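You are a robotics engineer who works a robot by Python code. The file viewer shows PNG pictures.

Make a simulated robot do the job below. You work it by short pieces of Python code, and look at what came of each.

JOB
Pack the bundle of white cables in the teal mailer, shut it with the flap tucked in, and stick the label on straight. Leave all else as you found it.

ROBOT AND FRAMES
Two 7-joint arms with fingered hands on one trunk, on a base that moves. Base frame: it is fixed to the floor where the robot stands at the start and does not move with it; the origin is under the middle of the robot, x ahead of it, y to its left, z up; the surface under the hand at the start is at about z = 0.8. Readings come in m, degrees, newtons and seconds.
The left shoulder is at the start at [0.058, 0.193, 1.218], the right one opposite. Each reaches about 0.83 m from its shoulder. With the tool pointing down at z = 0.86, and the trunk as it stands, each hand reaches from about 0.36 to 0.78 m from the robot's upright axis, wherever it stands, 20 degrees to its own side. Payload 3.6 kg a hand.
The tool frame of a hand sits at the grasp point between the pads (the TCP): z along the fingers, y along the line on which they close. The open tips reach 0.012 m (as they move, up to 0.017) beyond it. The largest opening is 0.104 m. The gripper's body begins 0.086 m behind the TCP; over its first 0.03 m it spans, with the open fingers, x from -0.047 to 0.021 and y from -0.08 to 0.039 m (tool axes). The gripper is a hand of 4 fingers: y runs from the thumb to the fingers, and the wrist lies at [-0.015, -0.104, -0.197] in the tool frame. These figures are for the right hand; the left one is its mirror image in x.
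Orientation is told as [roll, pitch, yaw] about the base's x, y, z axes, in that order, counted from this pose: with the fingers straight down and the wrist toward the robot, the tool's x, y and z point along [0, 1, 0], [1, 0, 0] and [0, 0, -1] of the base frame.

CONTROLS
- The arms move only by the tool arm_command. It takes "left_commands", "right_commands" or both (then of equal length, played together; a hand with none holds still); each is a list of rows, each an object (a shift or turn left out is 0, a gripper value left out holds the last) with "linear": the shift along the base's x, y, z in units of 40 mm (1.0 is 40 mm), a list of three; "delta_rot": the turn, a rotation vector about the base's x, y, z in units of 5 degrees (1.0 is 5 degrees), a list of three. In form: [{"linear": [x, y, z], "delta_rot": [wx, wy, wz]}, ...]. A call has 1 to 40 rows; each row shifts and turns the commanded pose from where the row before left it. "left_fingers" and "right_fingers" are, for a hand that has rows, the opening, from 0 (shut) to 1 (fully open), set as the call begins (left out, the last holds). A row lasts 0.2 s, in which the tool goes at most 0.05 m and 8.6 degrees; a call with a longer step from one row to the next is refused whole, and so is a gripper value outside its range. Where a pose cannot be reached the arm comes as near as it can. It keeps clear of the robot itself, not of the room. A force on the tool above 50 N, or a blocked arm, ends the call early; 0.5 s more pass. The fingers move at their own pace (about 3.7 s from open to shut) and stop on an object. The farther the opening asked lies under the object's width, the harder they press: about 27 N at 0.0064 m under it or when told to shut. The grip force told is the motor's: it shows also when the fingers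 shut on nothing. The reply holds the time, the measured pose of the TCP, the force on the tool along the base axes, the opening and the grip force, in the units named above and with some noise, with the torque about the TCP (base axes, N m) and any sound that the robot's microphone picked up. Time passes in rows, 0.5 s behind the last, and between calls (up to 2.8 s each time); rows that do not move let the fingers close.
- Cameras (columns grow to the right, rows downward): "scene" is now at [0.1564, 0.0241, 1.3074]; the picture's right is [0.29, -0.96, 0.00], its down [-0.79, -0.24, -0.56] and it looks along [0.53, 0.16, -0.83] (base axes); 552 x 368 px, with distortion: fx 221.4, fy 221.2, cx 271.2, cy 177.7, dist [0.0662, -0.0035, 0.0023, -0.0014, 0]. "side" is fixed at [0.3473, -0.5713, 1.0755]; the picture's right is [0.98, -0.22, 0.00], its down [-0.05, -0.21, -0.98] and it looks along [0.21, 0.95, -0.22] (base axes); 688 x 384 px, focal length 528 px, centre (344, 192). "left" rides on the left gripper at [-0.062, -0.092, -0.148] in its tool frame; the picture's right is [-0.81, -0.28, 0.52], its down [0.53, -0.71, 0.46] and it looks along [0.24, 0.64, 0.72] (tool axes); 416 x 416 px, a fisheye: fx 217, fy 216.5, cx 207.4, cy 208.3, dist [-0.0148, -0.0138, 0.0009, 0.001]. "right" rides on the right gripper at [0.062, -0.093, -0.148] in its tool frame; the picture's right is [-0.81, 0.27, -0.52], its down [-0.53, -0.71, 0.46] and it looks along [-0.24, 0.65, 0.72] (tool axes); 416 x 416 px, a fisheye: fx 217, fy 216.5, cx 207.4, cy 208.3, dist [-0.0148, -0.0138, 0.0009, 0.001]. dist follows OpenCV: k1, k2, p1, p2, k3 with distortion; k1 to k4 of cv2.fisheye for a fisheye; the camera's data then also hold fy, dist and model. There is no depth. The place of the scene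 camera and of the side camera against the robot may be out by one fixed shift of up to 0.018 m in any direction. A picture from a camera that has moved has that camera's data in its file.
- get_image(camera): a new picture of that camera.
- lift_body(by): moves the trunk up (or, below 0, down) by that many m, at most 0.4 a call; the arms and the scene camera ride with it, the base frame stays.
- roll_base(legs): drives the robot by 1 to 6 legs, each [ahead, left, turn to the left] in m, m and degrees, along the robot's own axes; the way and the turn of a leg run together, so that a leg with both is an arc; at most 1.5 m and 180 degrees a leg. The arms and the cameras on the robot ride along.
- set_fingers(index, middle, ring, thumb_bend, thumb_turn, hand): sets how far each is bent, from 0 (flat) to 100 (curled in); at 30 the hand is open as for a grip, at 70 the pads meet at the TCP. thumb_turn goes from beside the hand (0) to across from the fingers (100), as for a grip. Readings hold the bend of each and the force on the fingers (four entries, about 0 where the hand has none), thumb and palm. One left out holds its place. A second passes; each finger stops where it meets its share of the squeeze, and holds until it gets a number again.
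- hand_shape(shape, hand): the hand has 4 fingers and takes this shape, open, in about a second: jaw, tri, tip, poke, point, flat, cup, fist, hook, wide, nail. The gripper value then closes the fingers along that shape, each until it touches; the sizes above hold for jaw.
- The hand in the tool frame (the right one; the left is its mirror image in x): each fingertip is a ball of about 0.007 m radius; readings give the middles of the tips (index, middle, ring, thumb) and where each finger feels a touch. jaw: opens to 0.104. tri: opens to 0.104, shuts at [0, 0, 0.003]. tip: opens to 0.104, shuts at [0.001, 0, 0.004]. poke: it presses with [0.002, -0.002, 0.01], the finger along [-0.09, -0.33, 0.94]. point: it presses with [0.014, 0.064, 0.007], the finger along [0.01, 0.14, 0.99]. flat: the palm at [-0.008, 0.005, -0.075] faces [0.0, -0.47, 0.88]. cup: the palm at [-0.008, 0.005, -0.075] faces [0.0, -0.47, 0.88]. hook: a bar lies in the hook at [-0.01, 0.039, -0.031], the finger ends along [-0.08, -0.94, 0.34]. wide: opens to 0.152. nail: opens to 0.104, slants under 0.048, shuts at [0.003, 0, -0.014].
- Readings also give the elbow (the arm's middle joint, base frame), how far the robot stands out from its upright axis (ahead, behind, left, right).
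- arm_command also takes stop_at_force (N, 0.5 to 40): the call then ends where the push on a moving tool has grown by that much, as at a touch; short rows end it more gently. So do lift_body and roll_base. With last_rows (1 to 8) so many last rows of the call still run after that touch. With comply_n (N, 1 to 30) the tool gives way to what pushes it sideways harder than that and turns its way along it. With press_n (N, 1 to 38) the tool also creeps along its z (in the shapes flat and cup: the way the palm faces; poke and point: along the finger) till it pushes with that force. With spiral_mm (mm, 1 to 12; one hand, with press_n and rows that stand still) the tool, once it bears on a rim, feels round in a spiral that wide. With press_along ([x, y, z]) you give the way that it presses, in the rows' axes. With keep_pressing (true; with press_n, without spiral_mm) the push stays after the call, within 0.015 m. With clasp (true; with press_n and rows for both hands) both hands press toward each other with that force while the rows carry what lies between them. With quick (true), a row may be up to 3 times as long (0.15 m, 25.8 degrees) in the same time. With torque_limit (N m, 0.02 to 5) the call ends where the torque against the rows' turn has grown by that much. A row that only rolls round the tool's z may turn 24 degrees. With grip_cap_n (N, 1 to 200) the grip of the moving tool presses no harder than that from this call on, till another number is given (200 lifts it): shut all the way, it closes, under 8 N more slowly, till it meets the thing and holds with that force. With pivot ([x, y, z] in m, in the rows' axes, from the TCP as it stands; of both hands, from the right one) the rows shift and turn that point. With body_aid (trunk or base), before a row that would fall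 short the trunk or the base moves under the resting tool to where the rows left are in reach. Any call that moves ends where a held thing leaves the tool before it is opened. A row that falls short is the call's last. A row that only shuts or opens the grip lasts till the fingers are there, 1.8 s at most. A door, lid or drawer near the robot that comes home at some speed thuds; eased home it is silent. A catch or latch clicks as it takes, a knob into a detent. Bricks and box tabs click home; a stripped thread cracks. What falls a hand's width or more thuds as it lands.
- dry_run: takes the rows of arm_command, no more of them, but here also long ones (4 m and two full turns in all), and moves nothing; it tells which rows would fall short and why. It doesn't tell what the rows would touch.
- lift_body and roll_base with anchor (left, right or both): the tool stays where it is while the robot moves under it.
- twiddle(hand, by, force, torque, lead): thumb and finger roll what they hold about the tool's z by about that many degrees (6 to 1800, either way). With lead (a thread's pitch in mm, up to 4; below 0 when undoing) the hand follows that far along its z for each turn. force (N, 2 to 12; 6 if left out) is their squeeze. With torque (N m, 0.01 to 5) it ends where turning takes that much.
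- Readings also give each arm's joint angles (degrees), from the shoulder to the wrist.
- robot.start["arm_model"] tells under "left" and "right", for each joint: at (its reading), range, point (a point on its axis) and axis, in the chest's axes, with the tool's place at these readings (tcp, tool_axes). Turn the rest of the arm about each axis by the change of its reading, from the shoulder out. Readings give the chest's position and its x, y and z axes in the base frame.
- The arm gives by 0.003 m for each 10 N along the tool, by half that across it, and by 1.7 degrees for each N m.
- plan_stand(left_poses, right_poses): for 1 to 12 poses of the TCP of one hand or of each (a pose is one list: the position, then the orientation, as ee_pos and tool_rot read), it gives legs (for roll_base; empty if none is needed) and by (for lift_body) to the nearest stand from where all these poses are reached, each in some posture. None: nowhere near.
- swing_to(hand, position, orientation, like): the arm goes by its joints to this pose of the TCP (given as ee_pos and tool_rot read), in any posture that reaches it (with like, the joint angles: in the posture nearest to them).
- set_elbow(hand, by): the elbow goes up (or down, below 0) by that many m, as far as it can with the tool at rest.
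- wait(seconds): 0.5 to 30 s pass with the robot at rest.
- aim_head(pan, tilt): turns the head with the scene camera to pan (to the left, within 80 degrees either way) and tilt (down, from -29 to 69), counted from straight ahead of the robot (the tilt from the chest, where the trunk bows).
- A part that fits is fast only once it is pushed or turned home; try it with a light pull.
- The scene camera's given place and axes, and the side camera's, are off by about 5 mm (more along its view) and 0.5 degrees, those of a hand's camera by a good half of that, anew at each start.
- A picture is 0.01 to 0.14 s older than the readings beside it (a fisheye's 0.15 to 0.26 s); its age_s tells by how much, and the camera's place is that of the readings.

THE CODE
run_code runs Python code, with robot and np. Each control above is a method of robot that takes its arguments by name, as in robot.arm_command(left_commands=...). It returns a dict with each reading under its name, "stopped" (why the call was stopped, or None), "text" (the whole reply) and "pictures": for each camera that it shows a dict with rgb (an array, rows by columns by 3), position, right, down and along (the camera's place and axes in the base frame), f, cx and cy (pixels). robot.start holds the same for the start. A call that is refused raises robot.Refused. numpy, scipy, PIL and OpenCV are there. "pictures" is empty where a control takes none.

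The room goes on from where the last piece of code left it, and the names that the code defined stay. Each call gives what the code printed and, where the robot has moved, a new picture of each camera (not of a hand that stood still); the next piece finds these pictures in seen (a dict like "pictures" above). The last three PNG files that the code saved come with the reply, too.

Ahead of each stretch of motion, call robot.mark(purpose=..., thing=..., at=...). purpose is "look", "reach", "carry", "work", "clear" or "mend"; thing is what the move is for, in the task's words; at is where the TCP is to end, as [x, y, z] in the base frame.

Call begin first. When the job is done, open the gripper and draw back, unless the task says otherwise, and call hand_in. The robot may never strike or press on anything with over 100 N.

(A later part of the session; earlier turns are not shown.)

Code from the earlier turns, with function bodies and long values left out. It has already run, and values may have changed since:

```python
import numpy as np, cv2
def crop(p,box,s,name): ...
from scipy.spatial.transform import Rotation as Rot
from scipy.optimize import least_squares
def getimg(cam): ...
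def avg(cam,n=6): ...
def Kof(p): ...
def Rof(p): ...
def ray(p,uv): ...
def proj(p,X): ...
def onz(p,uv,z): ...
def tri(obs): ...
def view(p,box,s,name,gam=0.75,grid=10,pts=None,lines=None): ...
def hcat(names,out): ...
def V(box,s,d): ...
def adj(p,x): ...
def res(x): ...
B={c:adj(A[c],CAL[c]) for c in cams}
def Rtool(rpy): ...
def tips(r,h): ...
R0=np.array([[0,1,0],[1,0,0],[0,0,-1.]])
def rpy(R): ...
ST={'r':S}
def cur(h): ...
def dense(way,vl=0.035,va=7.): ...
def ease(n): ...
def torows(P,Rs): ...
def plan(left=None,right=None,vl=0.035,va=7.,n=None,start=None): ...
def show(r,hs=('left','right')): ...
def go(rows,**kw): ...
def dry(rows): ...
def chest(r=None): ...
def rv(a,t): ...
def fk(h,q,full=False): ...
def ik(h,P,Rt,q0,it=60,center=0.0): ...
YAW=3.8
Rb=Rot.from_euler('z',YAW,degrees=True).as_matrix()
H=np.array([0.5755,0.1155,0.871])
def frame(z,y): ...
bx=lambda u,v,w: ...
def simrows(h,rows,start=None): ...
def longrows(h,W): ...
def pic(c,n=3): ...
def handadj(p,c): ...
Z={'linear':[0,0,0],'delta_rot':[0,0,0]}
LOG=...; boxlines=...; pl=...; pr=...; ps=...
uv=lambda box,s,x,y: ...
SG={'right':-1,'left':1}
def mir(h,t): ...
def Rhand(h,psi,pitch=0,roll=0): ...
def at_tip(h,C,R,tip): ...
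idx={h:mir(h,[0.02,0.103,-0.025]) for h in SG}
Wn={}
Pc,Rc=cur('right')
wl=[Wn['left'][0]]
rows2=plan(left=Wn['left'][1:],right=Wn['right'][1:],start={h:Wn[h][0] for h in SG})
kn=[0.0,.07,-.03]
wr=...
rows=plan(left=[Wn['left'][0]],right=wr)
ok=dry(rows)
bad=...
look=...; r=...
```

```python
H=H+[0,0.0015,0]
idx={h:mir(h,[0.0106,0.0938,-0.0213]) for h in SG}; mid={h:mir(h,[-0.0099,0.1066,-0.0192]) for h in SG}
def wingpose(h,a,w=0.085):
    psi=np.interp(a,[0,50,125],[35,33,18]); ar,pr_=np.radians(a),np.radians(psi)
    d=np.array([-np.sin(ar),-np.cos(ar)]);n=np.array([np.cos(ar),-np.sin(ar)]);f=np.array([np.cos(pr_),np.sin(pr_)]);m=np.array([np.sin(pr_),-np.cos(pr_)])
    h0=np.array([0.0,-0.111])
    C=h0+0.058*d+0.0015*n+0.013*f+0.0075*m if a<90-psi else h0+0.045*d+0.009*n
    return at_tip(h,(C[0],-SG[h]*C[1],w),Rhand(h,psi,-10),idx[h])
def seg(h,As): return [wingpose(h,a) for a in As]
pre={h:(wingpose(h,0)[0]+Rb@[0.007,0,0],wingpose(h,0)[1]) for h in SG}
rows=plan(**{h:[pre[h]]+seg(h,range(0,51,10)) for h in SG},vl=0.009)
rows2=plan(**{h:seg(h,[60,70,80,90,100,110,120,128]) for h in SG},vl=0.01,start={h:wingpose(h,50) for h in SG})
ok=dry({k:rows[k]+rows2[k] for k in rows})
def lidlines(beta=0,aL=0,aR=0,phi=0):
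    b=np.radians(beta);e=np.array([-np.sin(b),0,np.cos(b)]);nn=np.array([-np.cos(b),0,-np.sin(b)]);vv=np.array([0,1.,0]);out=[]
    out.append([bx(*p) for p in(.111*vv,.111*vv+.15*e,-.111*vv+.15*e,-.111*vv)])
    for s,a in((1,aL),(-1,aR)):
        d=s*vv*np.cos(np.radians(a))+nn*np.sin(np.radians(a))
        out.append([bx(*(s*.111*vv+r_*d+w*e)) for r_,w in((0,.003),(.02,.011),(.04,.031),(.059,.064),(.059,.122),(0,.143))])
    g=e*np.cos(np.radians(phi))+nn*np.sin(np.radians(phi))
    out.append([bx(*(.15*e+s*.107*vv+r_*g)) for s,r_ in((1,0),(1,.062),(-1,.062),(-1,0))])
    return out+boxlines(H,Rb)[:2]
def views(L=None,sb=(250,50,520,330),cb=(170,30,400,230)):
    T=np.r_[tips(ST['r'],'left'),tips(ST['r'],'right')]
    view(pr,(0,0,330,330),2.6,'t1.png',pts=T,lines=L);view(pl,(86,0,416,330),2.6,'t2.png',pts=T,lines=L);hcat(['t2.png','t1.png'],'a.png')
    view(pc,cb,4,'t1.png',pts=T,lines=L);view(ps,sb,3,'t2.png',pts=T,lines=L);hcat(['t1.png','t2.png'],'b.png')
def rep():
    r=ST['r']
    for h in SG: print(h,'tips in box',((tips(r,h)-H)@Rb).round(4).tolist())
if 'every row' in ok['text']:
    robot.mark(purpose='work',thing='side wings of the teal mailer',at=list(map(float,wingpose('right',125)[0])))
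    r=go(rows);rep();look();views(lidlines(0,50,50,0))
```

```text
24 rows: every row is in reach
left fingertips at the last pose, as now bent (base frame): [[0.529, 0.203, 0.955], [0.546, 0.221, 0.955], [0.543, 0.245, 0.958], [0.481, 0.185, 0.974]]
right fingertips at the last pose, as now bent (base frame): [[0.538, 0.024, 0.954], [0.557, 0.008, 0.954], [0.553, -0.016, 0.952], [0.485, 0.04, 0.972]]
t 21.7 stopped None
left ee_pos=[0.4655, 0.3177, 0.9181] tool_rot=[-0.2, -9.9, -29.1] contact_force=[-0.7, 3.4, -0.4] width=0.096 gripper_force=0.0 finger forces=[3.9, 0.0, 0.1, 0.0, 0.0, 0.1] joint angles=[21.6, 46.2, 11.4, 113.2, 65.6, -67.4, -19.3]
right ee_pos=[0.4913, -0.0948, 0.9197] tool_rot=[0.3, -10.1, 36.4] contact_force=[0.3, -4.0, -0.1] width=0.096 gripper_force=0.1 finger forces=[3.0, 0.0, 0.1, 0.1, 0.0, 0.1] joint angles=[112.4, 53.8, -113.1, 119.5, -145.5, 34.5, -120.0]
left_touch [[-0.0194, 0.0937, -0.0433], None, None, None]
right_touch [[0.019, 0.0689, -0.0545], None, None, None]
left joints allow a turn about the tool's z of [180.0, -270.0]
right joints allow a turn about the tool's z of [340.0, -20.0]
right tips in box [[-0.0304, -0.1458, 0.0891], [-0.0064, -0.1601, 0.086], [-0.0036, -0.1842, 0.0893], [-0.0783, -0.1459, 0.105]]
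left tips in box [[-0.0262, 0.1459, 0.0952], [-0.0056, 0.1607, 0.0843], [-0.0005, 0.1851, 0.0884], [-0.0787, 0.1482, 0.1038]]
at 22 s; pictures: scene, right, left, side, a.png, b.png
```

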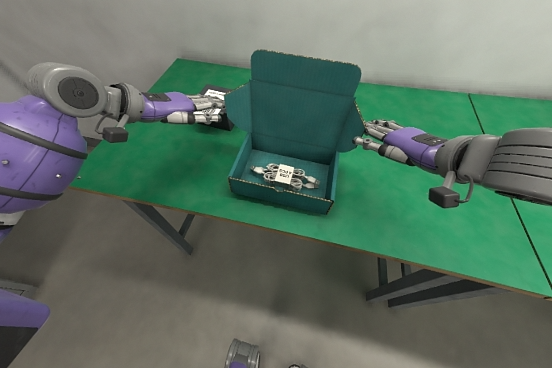

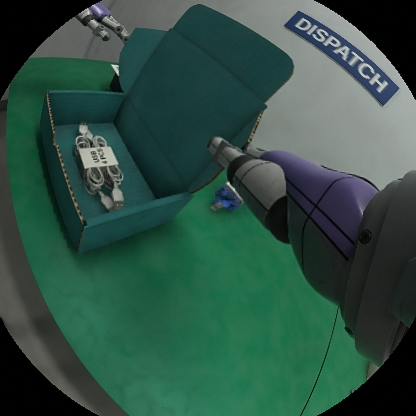

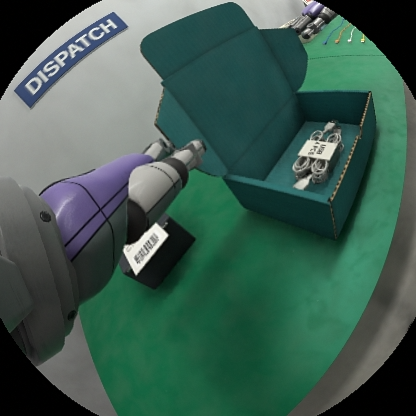

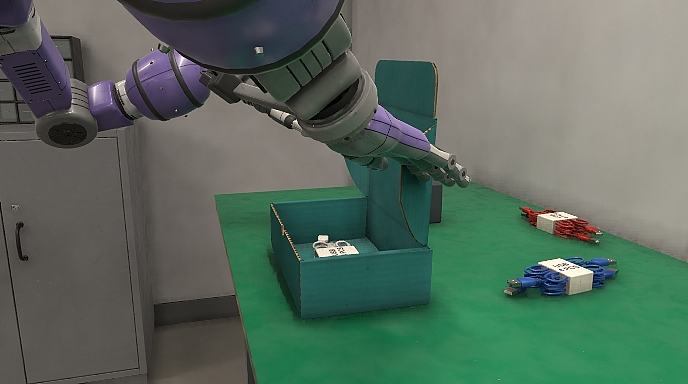

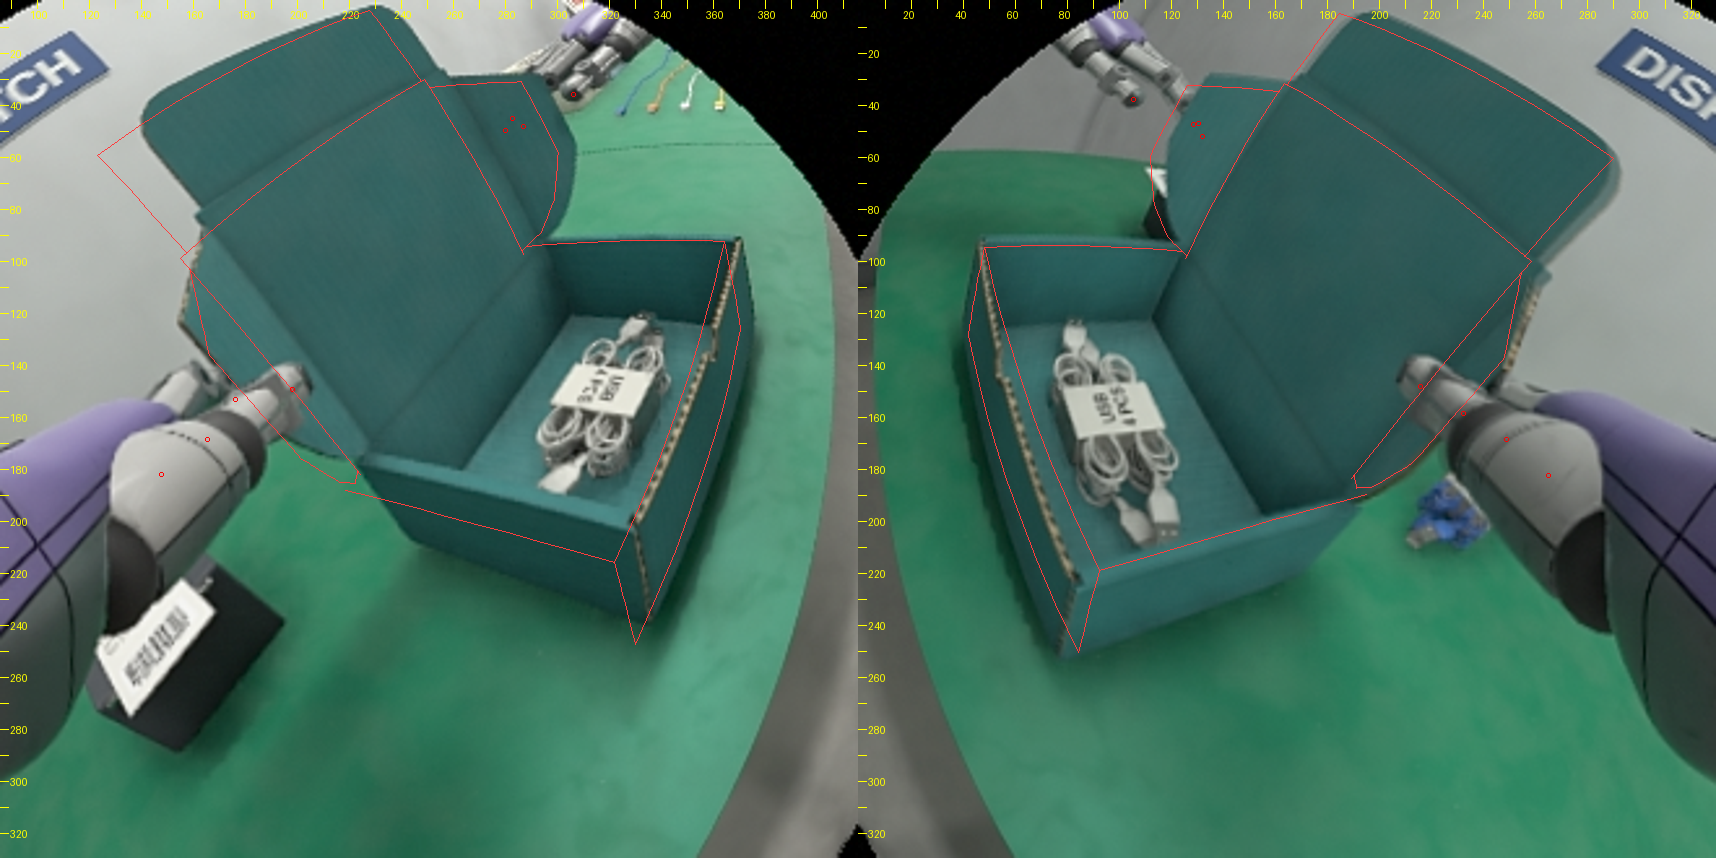

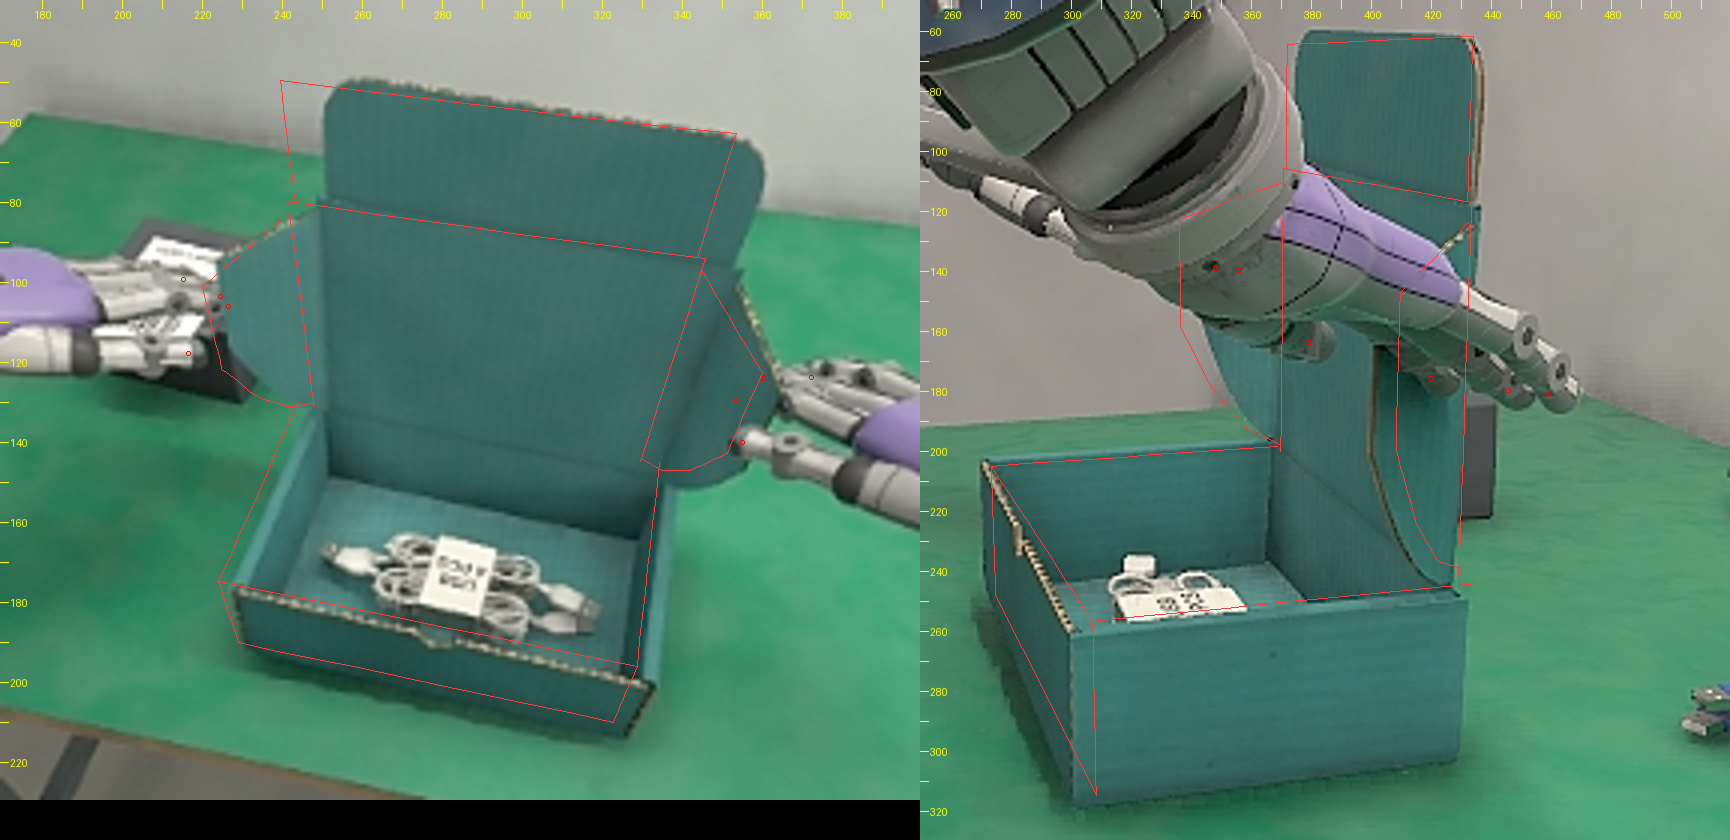

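```python
def model(x):
    # x: H(3), roll,pitch,yaw, beta,aL,aR,phi
    Hh=np.array(x[:3]);R=Rot.from_euler('xyz',x[3:6],degrees=True).as_matrix();beta,aL,aR,phi=np.radians(x[6:10])
    e=np.array([-np.sin(beta),0,np.cos(beta)]);nn=np.array([-np.cos(beta),0,-np.sin(beta)]);vv=np.array([0,1.,0])
    K=dict(FLT=(-.154,.123,0),FRT=(-.154,-.123,0),FLB=(-.154,.123,-.07),FRB=(-.154,-.123,-.07),BLT=(.002,.123,0),BRT=(.002,-.123,0),BLB=(.002,.123,-.07),BRB=(.002,-.123,-.07),HL=.111*vv,HR=-.111*vv,LTL=.111*vv+.15*e,LTR=-.111*vv+.15*e)
    for s,a,nm in((1,aL,'WL'),(-1,aR,'WR')):
        d=s*vv*np.cos(a)+nn*np.sin(a)
        for sfx,(r_,w) in zip(('a','b','c','2','','d'),((0,.003),(.02,.011),(.04,.031),(.059,.064),(.059,.122),(0,.143))): K[nm+sfx]=s*.111*vv+r_*d+w*e
    g=e*np.cos(phi)+nn*np.sin(phi)
    for s,nm in((1,'TL'),(-1,'TR')):
        for sfx,(v_,r_) in zip('0123',((.108,0),(.106,.046),(.101,.058),(.089,.063))): K[nm+sfx]=.15*e+s*v_*vv+r_*g
    return {k:Hh+R@np.array(v,float) for k,v in K.items()}
CH=[['BLT','FLT','FRT','BRT','BRB','FRB','FLB','BLB','BLT'],['FLT','FLB'],['FRT','FRB'],['HL','LTL','LTR','HR'],['WLa','WLb','WLc','WL2','WL','WLd'],['WRa','WRb','WRc','WR2','WR','WRd'],['TL0','TL1','TL2','TL3','TR3','TR2','TR1','TR0']]
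def mlines(x): K=model(x); return [[K[k] for k in c] for c in CH]
def fit(obs,x0,sig=None):
    sig=np.array(sig if sig is not None else [.02,.02,.005,2,2,10,40,40,40,40],float);x0=np.array(x0,float)
    def f(z):
        x=x0+z*sig;K=model(x);o=[]
        for p,d in obs:
            for k,v in d.items():
                if '-' in k:
                    a,b=k.split('-')[:2];Q=proj(p,np.linspace(K[a],K[b],40));i=min(np.argmin(np.linalg.norm(Q-v,axis=1)),38);t=Q[i+1]-Q[i];t/=np.linalg.norm(t);o.append(t[0]*(v[1]-Q[i][1])-t[1]*(v[0]-Q[i][0]))
                else: o+=list(proj(p,K[k])[0]-v)
        return np.r_[np.array(o),z]
    s=least_squares(f,np.zeros(10),loss='soft_l1');x=x0+s.x*sig;print('fit',x,'rms',np.sqrt(np.mean(s.fun[:-10]**2)));return x
x0=np.r_[H,0,0,YAW,0,45,45,0]
xb=fit([(pl,V((86,0),2.6,dict(FRT=(742,236),FLT=(632,529),FLB=(650,622),BLT=(358,466),LTL=(195,215),LTR=(441,69),WL=(179,321),WR=(532,73),WR2=(576,147)))),
(pr,V((0,0),2.6,dict(FLT=(121,237),FRT=(221,589),FRB=(207,657),LTR=(693,276),LTL=(445,72),WL=(351,73),WR=(645,382)))),
(pc,V((170,30),4,dict(FLT=(231,587),FRT=(657,683),FRB=(629,738),LTL=(317,198),LTR=(745,268),WL=(222,262)))),
(ps,V((250,50),3,dict(FLT=(61,459),FRT=(153,635),FRB=(155,808),BRT=(549,598),LTR=(561,206),WR2=(452,452))))],x0)
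views(mlines(xb))
for h in SG:
    P,R=cur(h);print(h,(P+R@r[h+'_touch'][0]-H)@Rb,r[h+'_fingertips'],r[h+'_bend'])
K=model(xb);print({k:(K[k]-H)@Rb for k in('WL','WL2','WR','WR2','HL','HR','LTL','LTR')})
view(pc,(185,80,255,135),11,'t1.png');view(pc,(335,95,405,165),11,'t2.png');hcat(['t1.png','t2.png'],'c.png')
```

```text
fit [ 0.5681  0.1059  0.8765  2.6298 -0.0553  3.177  -1.5127 33.8852 57.4061
  0.    ] rms 1.5082313076061864
right [-0.0591 -0.1586  0.1145] [[0.0142, 0.095, -0.024], [-0.0108, 0.1068, -0.0189], [-0.0326, 0.0969, -0.0241], [0.04, 0.058, -0.0466]] [1.0, 0.0, 1.0, 70.0, 0.0]
left [-0.0357  0.1453  0.1059] [[-0.0137, 0.0993, -0.0314], [0.0099, 0.1066, -0.0192], [0.0332, 0.0985, -0.0249], [-0.0403, 0.0562, -0.0476]] [0.0, 0.0, 0.0, 70.0, 0.0]
{'WL': array([-0.0362,  0.1439,  0.1355]), 'WL2': array([-0.0376,  0.1465,  0.0776]), 'WR': array([-0.0563, -0.1584,  0.1221]), 'WR2': array([-0.0577, -0.1557,  0.0641]), 'HL': array([-0.0069,  0.1002,  0.0106]), 'HR': array([-0.0093, -0.1215,  0.0004]), 'LTL': array([-0.0031,  0.0933,  0.1604]), 'LTR': array([-0.0055, -0.1284,  0.1502])}
at 22 s; pictures: a.png, b.png, c.png
```

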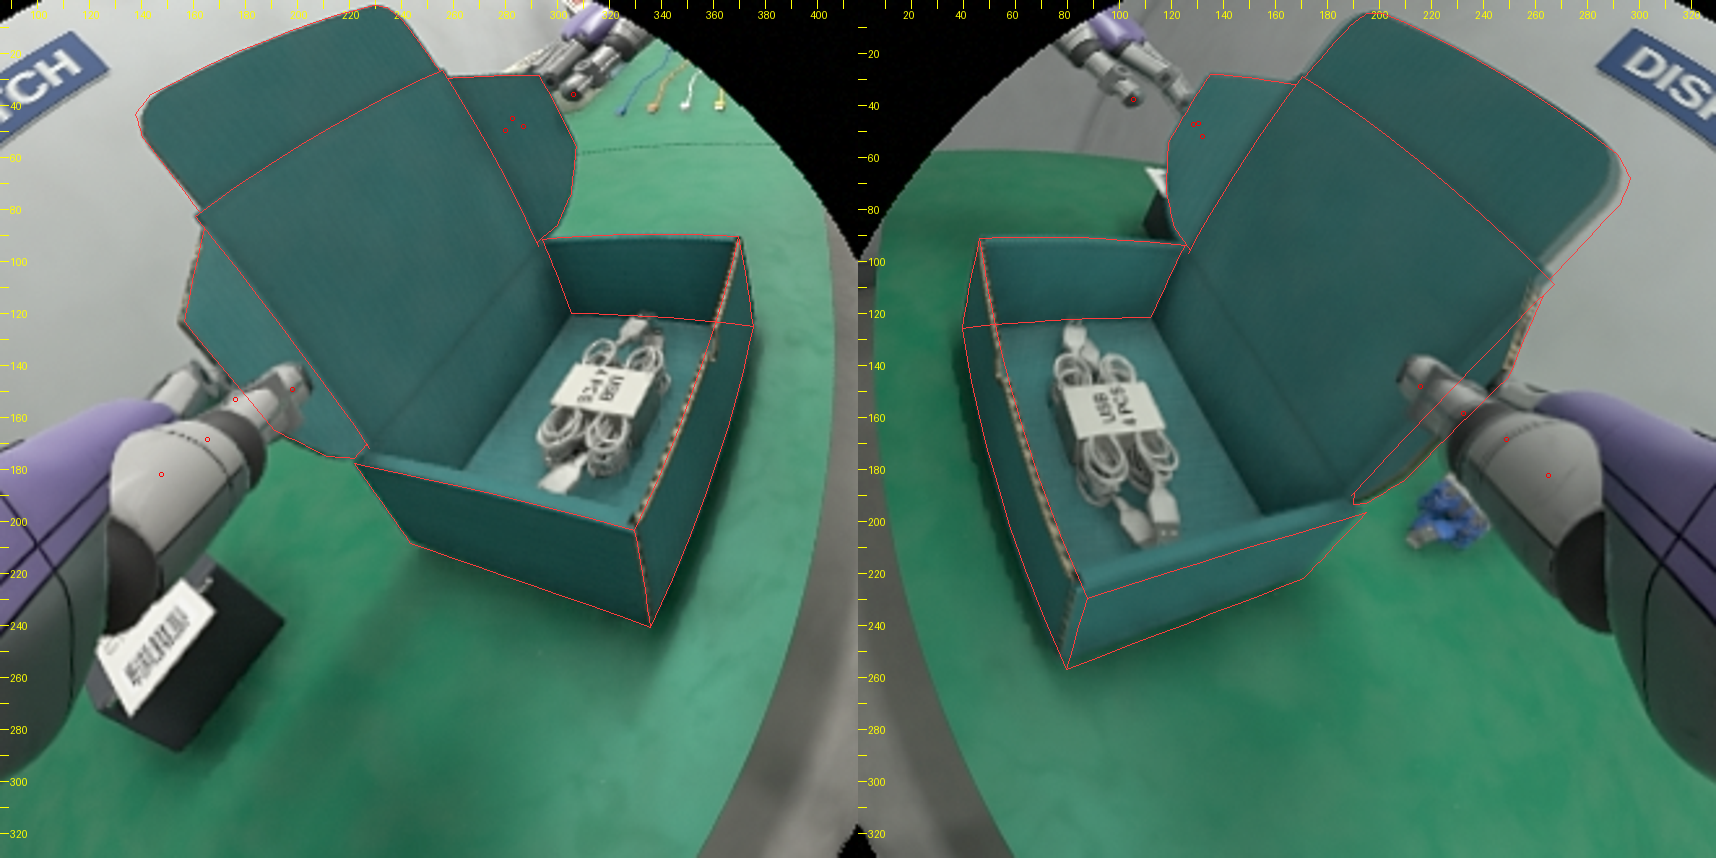

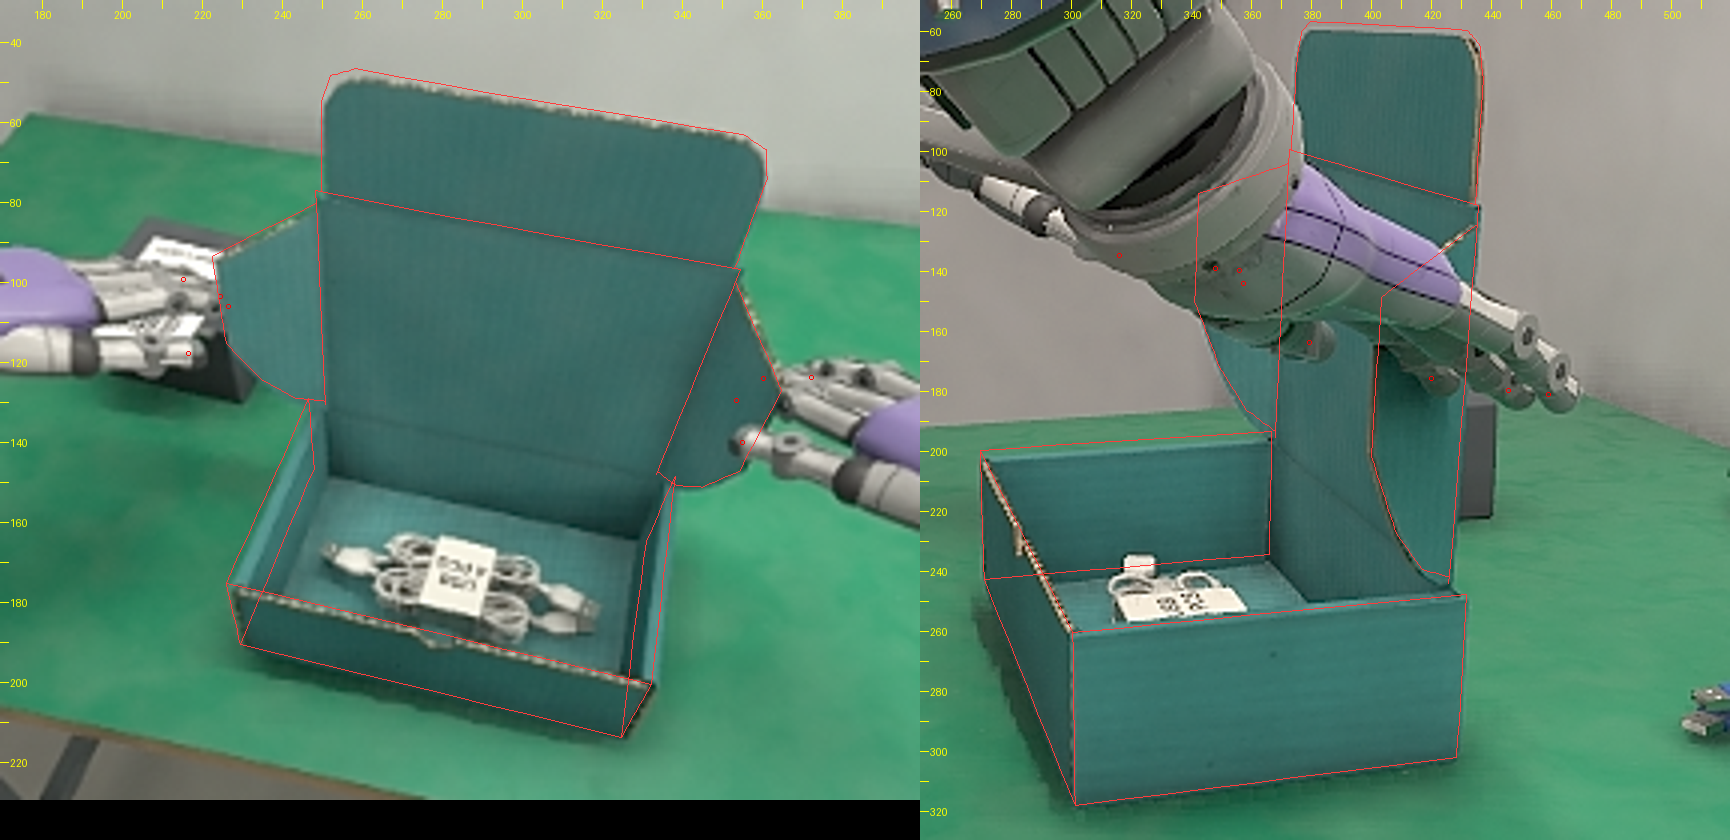

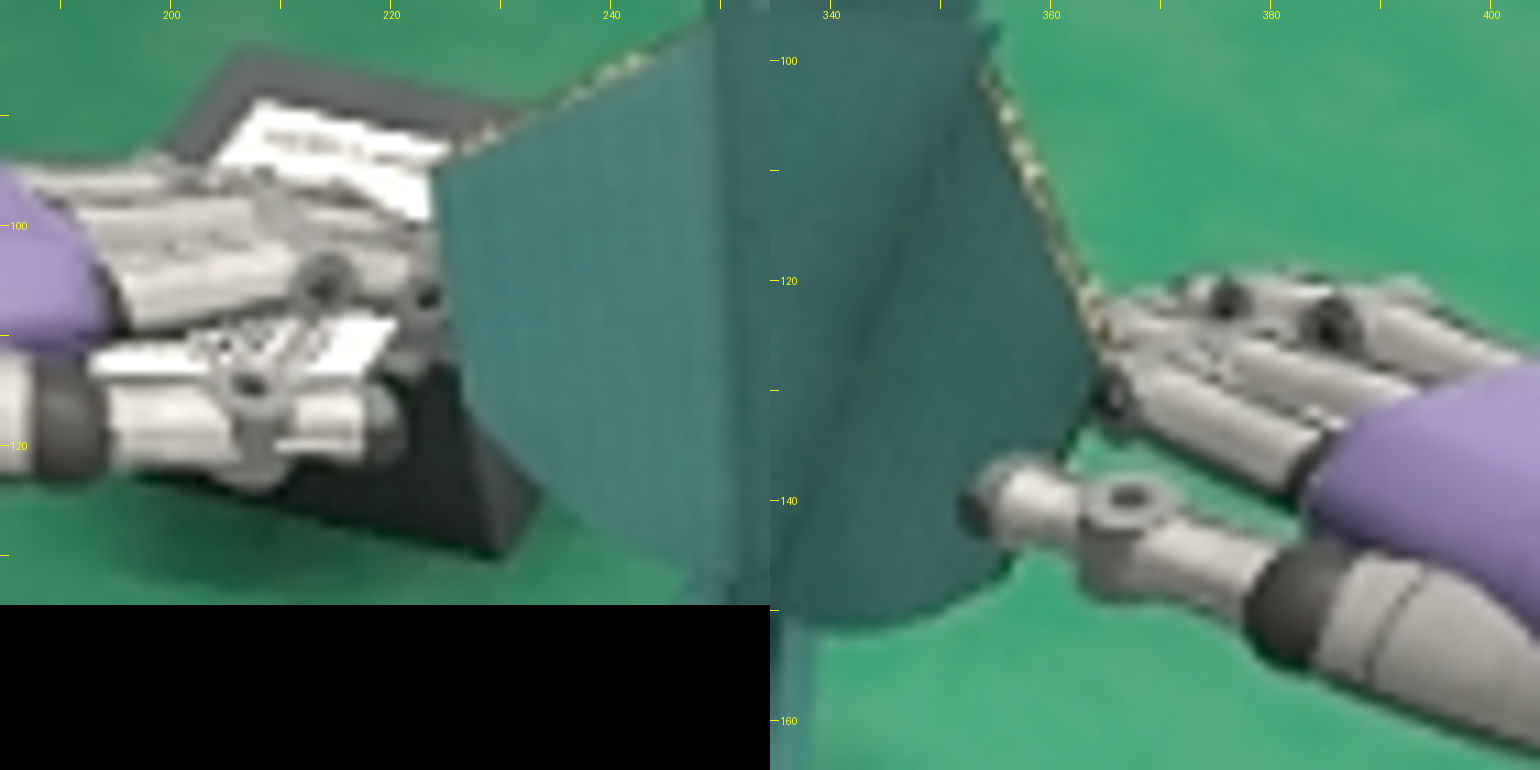

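```python
idx={h:mir(h,[0.0138,0.095,-0.024]) for h in SG}
def wp(h,a,r_,psi,w,h0):
    ar=np.radians(a);d=np.array([-np.sin(ar),-np.cos(ar)]);n=np.array([np.cos(ar),-np.sin(ar)])
    C=r_*d+0.008*n
    return at_tip(h,(h0[0]+C[0],h0[1]+SG[h]*(0.111-C[1]),w),Rhand(h,psi,-10),idx[h])
wr=[wp('right',70,.030,22,.088,(-.006,-.011)),wp('right',82,.030,12,.087,(-.005,-.008)),wp('right',95,.029,7,.086,(-.004,-.006))]
wl=[wp('left',57,.049,33,.083,(-.005,-.011)),wp('left',76,.047,32,.080,(-.004,-.008)),wp('left',95,.045,31,.079,(-.004,-.006))]
print(cur('right')[0],[w[0] for w in wr]);print(cur('left')[0],[w[0] for w in wl])
rows=plan(left=wl,right=wr,vl=0.01,va=4)
rows2=plan(left=[wp('left',125,.042,30,.079,(-.004,-.006))],right=[wp('right',125,.026,7,.086,(-.004,-.006))],vl=.01,start={'left':wl[-1],'right':wr[-1]})
ok=dry({k:rows[k]+rows2[k] for k in rows})
if 'every row' in ok['text']:
    r=go(rows);rep();look();views(mlines(np.r_[bx(-.004,-.006,0),0,0,YAW,0,95,95,0]))
```

```text
[ 0.4913 -0.0948  0.9197] [array([ 0.4789, -0.0759,  0.9189]), array([ 0.4684, -0.0537,  0.9179]), array([ 0.4649, -0.0377,  0.9169])]
[0.4655 0.3177 0.9181] [array([0.4537, 0.303 , 0.9139]), array([0.4476, 0.2901, 0.9109]), array([0.4457, 0.2757, 0.9099])]
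13 rows: every row is in reach
left fingertips at the last pose, as now bent (base frame): [[0.527, 0.197, 0.955], [0.547, 0.215, 0.947], [0.55, 0.24, 0.95], [0.476, 0.193, 0.966]]
right fingertips at the last pose, as now bent (base frame): [[0.552, 0.007, 0.957], [0.568, -0.015, 0.953], [0.563, -0.038, 0.956], [0.506, 0.026, 0.972]]
t 24.3 stopped None
left ee_pos=[0.4457, 0.2749, 0.9105] tool_rot=[0.0, -10.2, -27.2] contact_force=[-1.2, 4.4, -0.6] width=0.0 gripper_force=0.0 finger forces=[4.2, 0.0, 0.0, 0.0, 0.0, 0.0] joint angles=[17.5, 41.8, 10.0, 122.3, 56.4, -67.7, -11.3]
right ee_pos=[0.4658, -0.0391, 0.9175] tool_rot=[0.4, -10.0, 10.2] contact_force=[0.0, -4.8, -1.0] width=0.096 gripper_force=0.0 finger forces=[5.0, 0.1, 0.1, 0.0, 0.0, 0.1] joint angles=[101.3, 38.0, -103.2, 126.6, -158.4, 76.3, -87.9]
left_touch [[-0.0156, 0.1013, -0.0215], None, None, None]
right_touch [[0.0173, 0.0847, -0.0375], None, None, None]
left joints allow a turn about the tool's z of [190.0, -140.0]
right joints allow a turn about the tool's z of [300.0, -60.0]
right tips in box [[-0.0315, -0.1281, 0.0879], [-0.0173, -0.148, 0.0836], [-0.0254, -0.1709, 0.0868], [-0.0763, -0.1027, 0.1032]]
left tips in box [[-0.0495, 0.111, 0.0777], [-0.0269, 0.1224, 0.0773], [-0.0226, 0.147, 0.0814], [-0.0996, 0.1075, 0.0963]]
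at 25 s; pictures: scene, right, left, side, a.png, b.png
```

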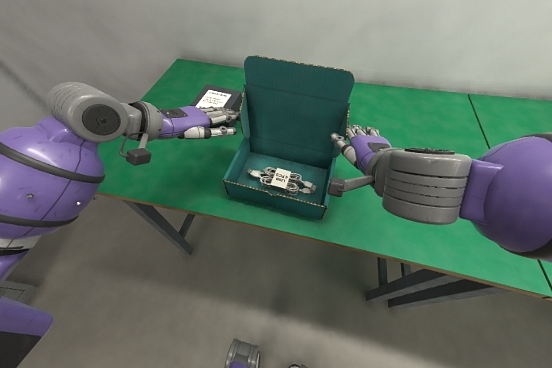

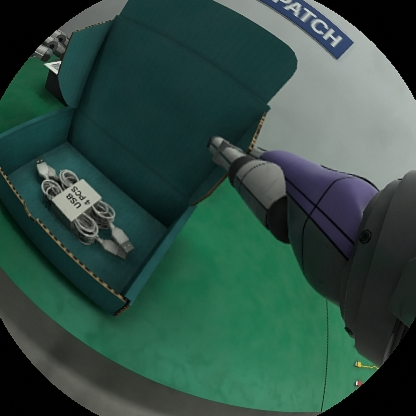

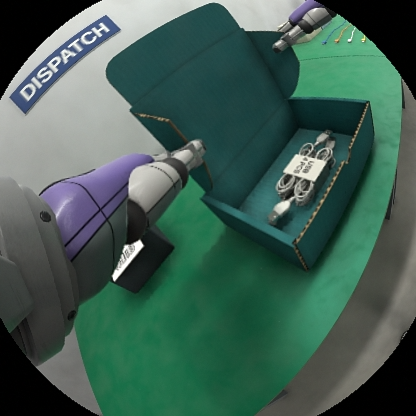

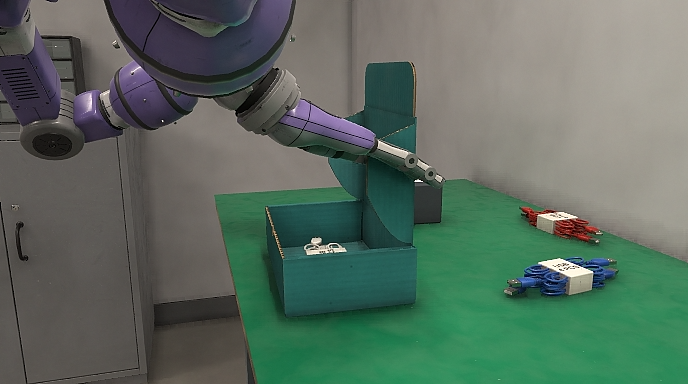

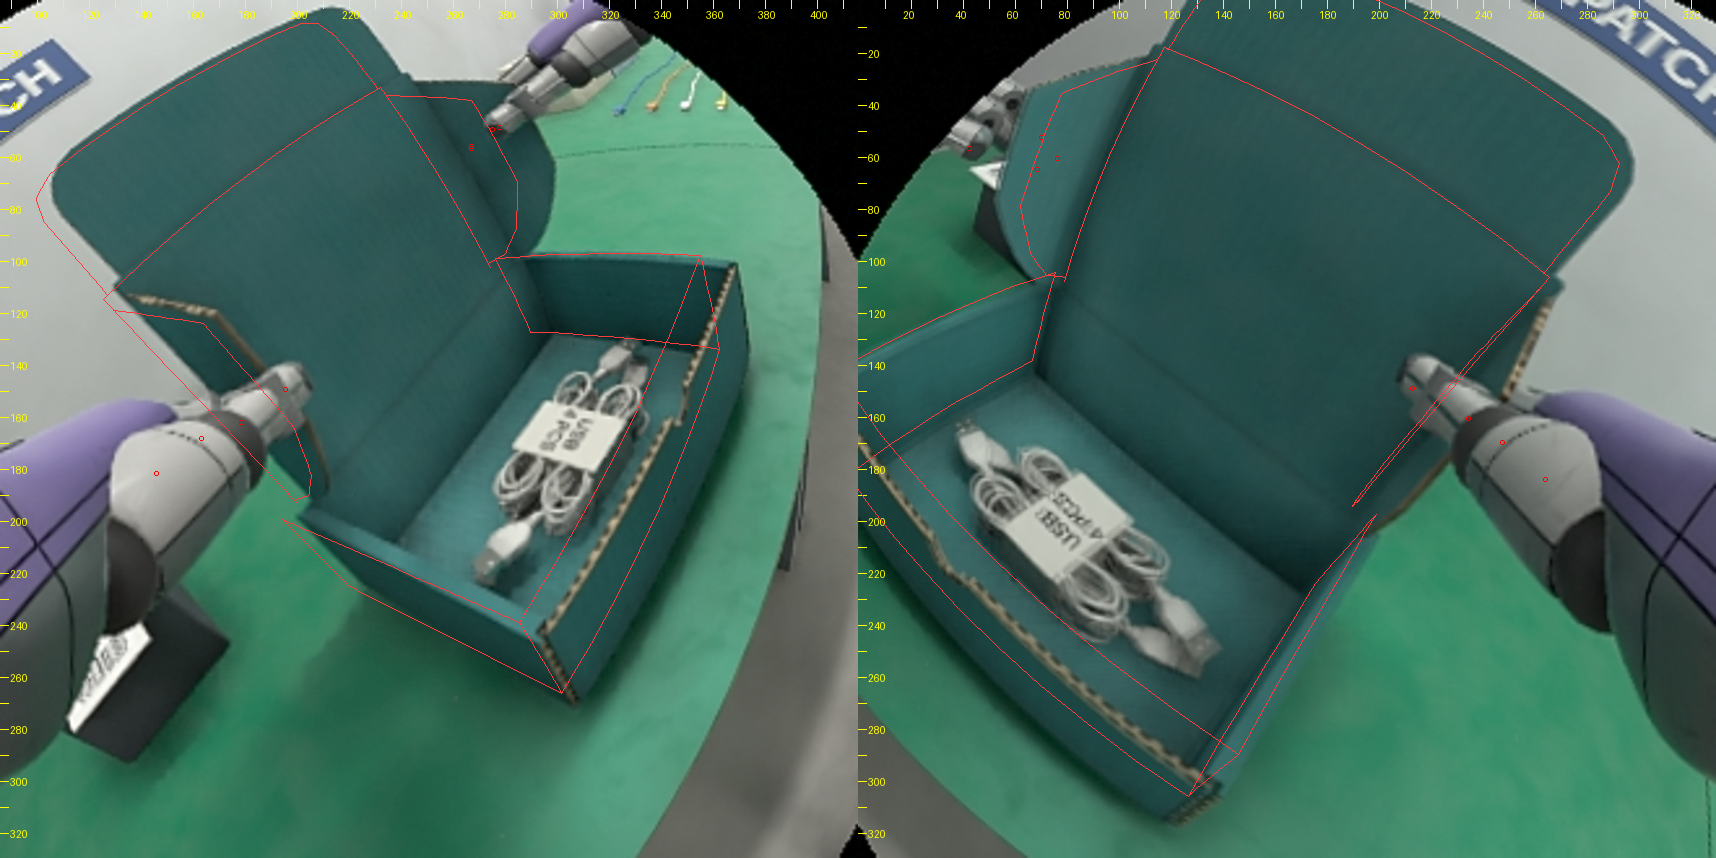

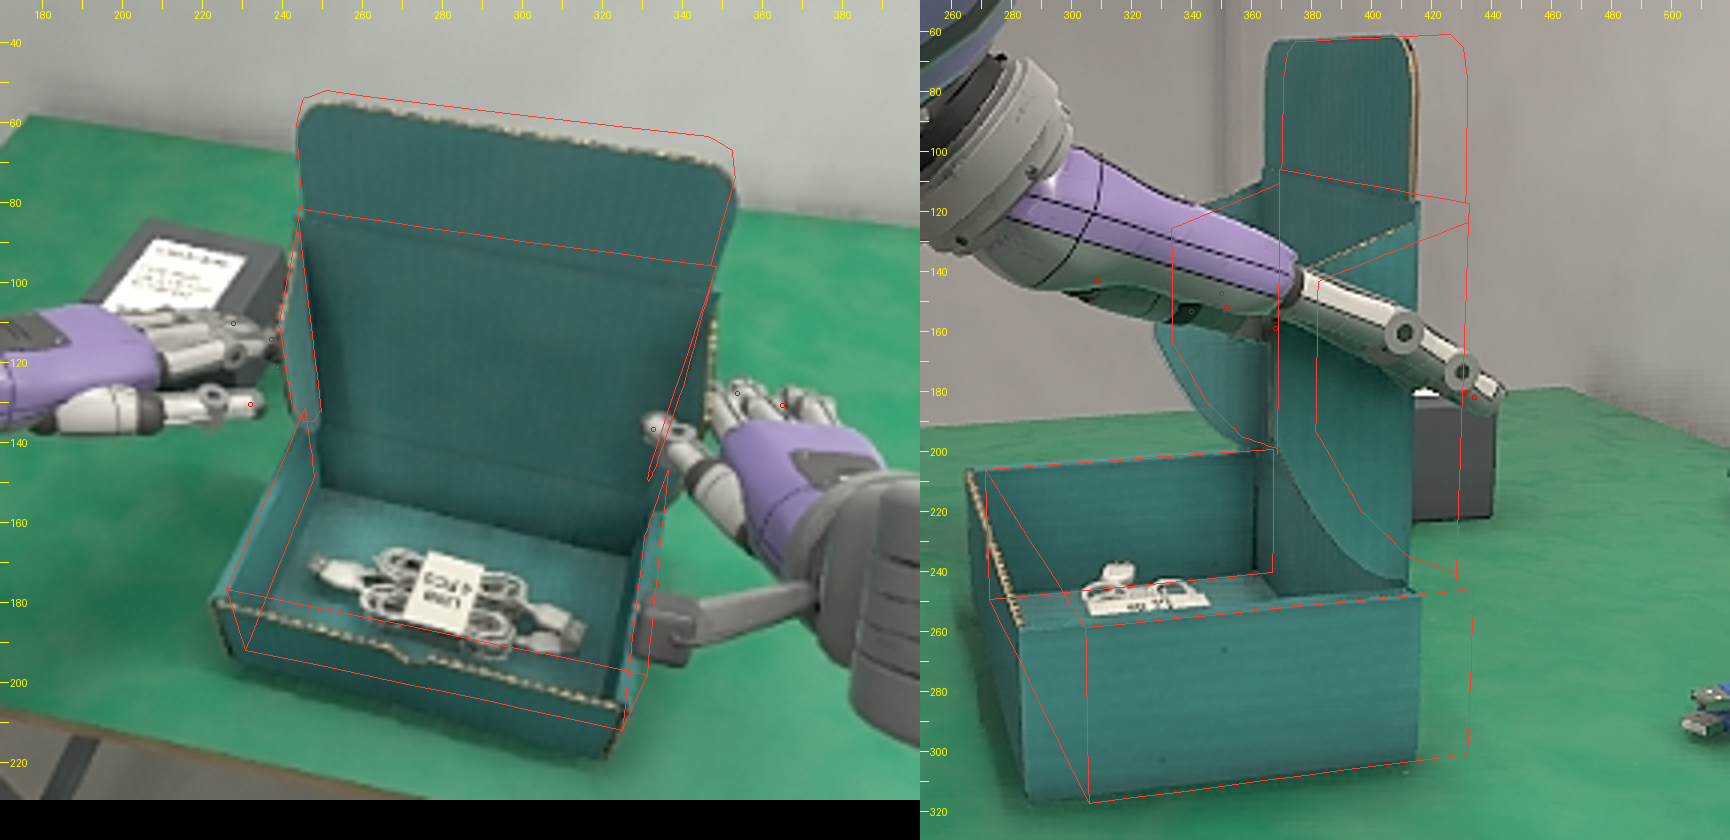

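```python
def fitv(x0,L=None,R=None,C=None,Sd=None,sig=None,sb=(250,50),cb=(170,30)):
    obs=[]
    if L: obs.append((pl,V((86,0),2.6,L)))
    if R: obs.append((pr,V((-330,0),2.6,R)))
    if C: obs.append((pc,V(cb,4,C)))
    if Sd: obs.append((ps,V((sb[0]-920/3,sb[1]),3,Sd)))
    return fit(obs,x0,sig)
xb=fitv(np.r_[xb[:2],.871,0,0,1,0,90,85,0],L=dict(FRT=(738,262),FLT=(538,638),FLB=(575,705),BLT=(296,519),LTL=(112,288),LTR=(409,73),WL=(215,313),WR2=(555,168)),
R=dict(FRT=(1222,790),FRB=(1178,825),LTR=(1563,283),LTL=(1158,44),WL=(1028,88),WR=(1507,402)),
C=dict(FLT=(210,600),FLB=(231,657),FRB=(607,758),LTR=(721,292)),
Sd=dict(FLT=(965,469),FRT=(1022,631),FRB=(1028,803),BRT=(1420,594),BRB=(1417,760),LTR=(1420,203)))
K=model(xb);print({k:(K[k]-H)@Rb for k in('WL','WL2','WR','WR2','HL','HR','LTL','LTR')})
for h in SG:
    P,R=cur(h);print(h,(P+R@r[h+'_touch'][0]-H)@Rb,r[h+'_fingertips'],r[h+'_ft_torque'])
views(mlines(xb))
view(pc,(200,80,270,145),11,'t1.png');view(pc,(320,95,390,165),11,'t2.png');hcat(['t1.png','t2.png'],'c.png')
for uvv in((70,186),(200,214),(400,261)): print(onz(B['scene'],uvv,0.8))
```

```text
fit [ 0.5556  0.1065  0.873   0.2816 -0.1522  1.2483  0.1519 94.2472 81.7395
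  0.    ] rms 2.0537189519643655
{'WL': array([-0.0752,  0.0994,  0.1242]), 'WL2': array([-0.0749,  0.0997,  0.0662]), 'WR': array([-0.0848, -0.1265,  0.1231]), 'WR2': array([-0.0845, -0.1262,  0.0651]), 'HL': array([-0.0156,  0.1018,  0.0025]), 'HR': array([-0.0255, -0.12  ,  0.0014]), 'LTL': array([-0.0164,  0.1011,  0.1525]), 'LTR': array([-0.0263, -0.1207,  0.1514])}
right [-0.0453 -0.123   0.0983] [[0.0106, 0.0959, -0.0251], [-0.0108, 0.1068, -0.0189], [-0.0326, 0.0969, -0.0241], [0.041, 0.0575, -0.0472]] [0.24, 0.04, -0.43]
left [-0.0449  0.1034  0.0786] [[-0.0115, 0.0934, -0.022], [0.0099, 0.1066, -0.0192], [0.0332, 0.0985, -0.0249], [-0.0403, 0.0562, -0.0476]] [-0.21, 0.0, 0.32]
[0.3087 0.6215 0.8   ]
[0.3308 0.2703 0.8   ]
[ 0.3621 -0.191   0.8   ]
at 25 s; pictures: a.png, b.png, c.png
```

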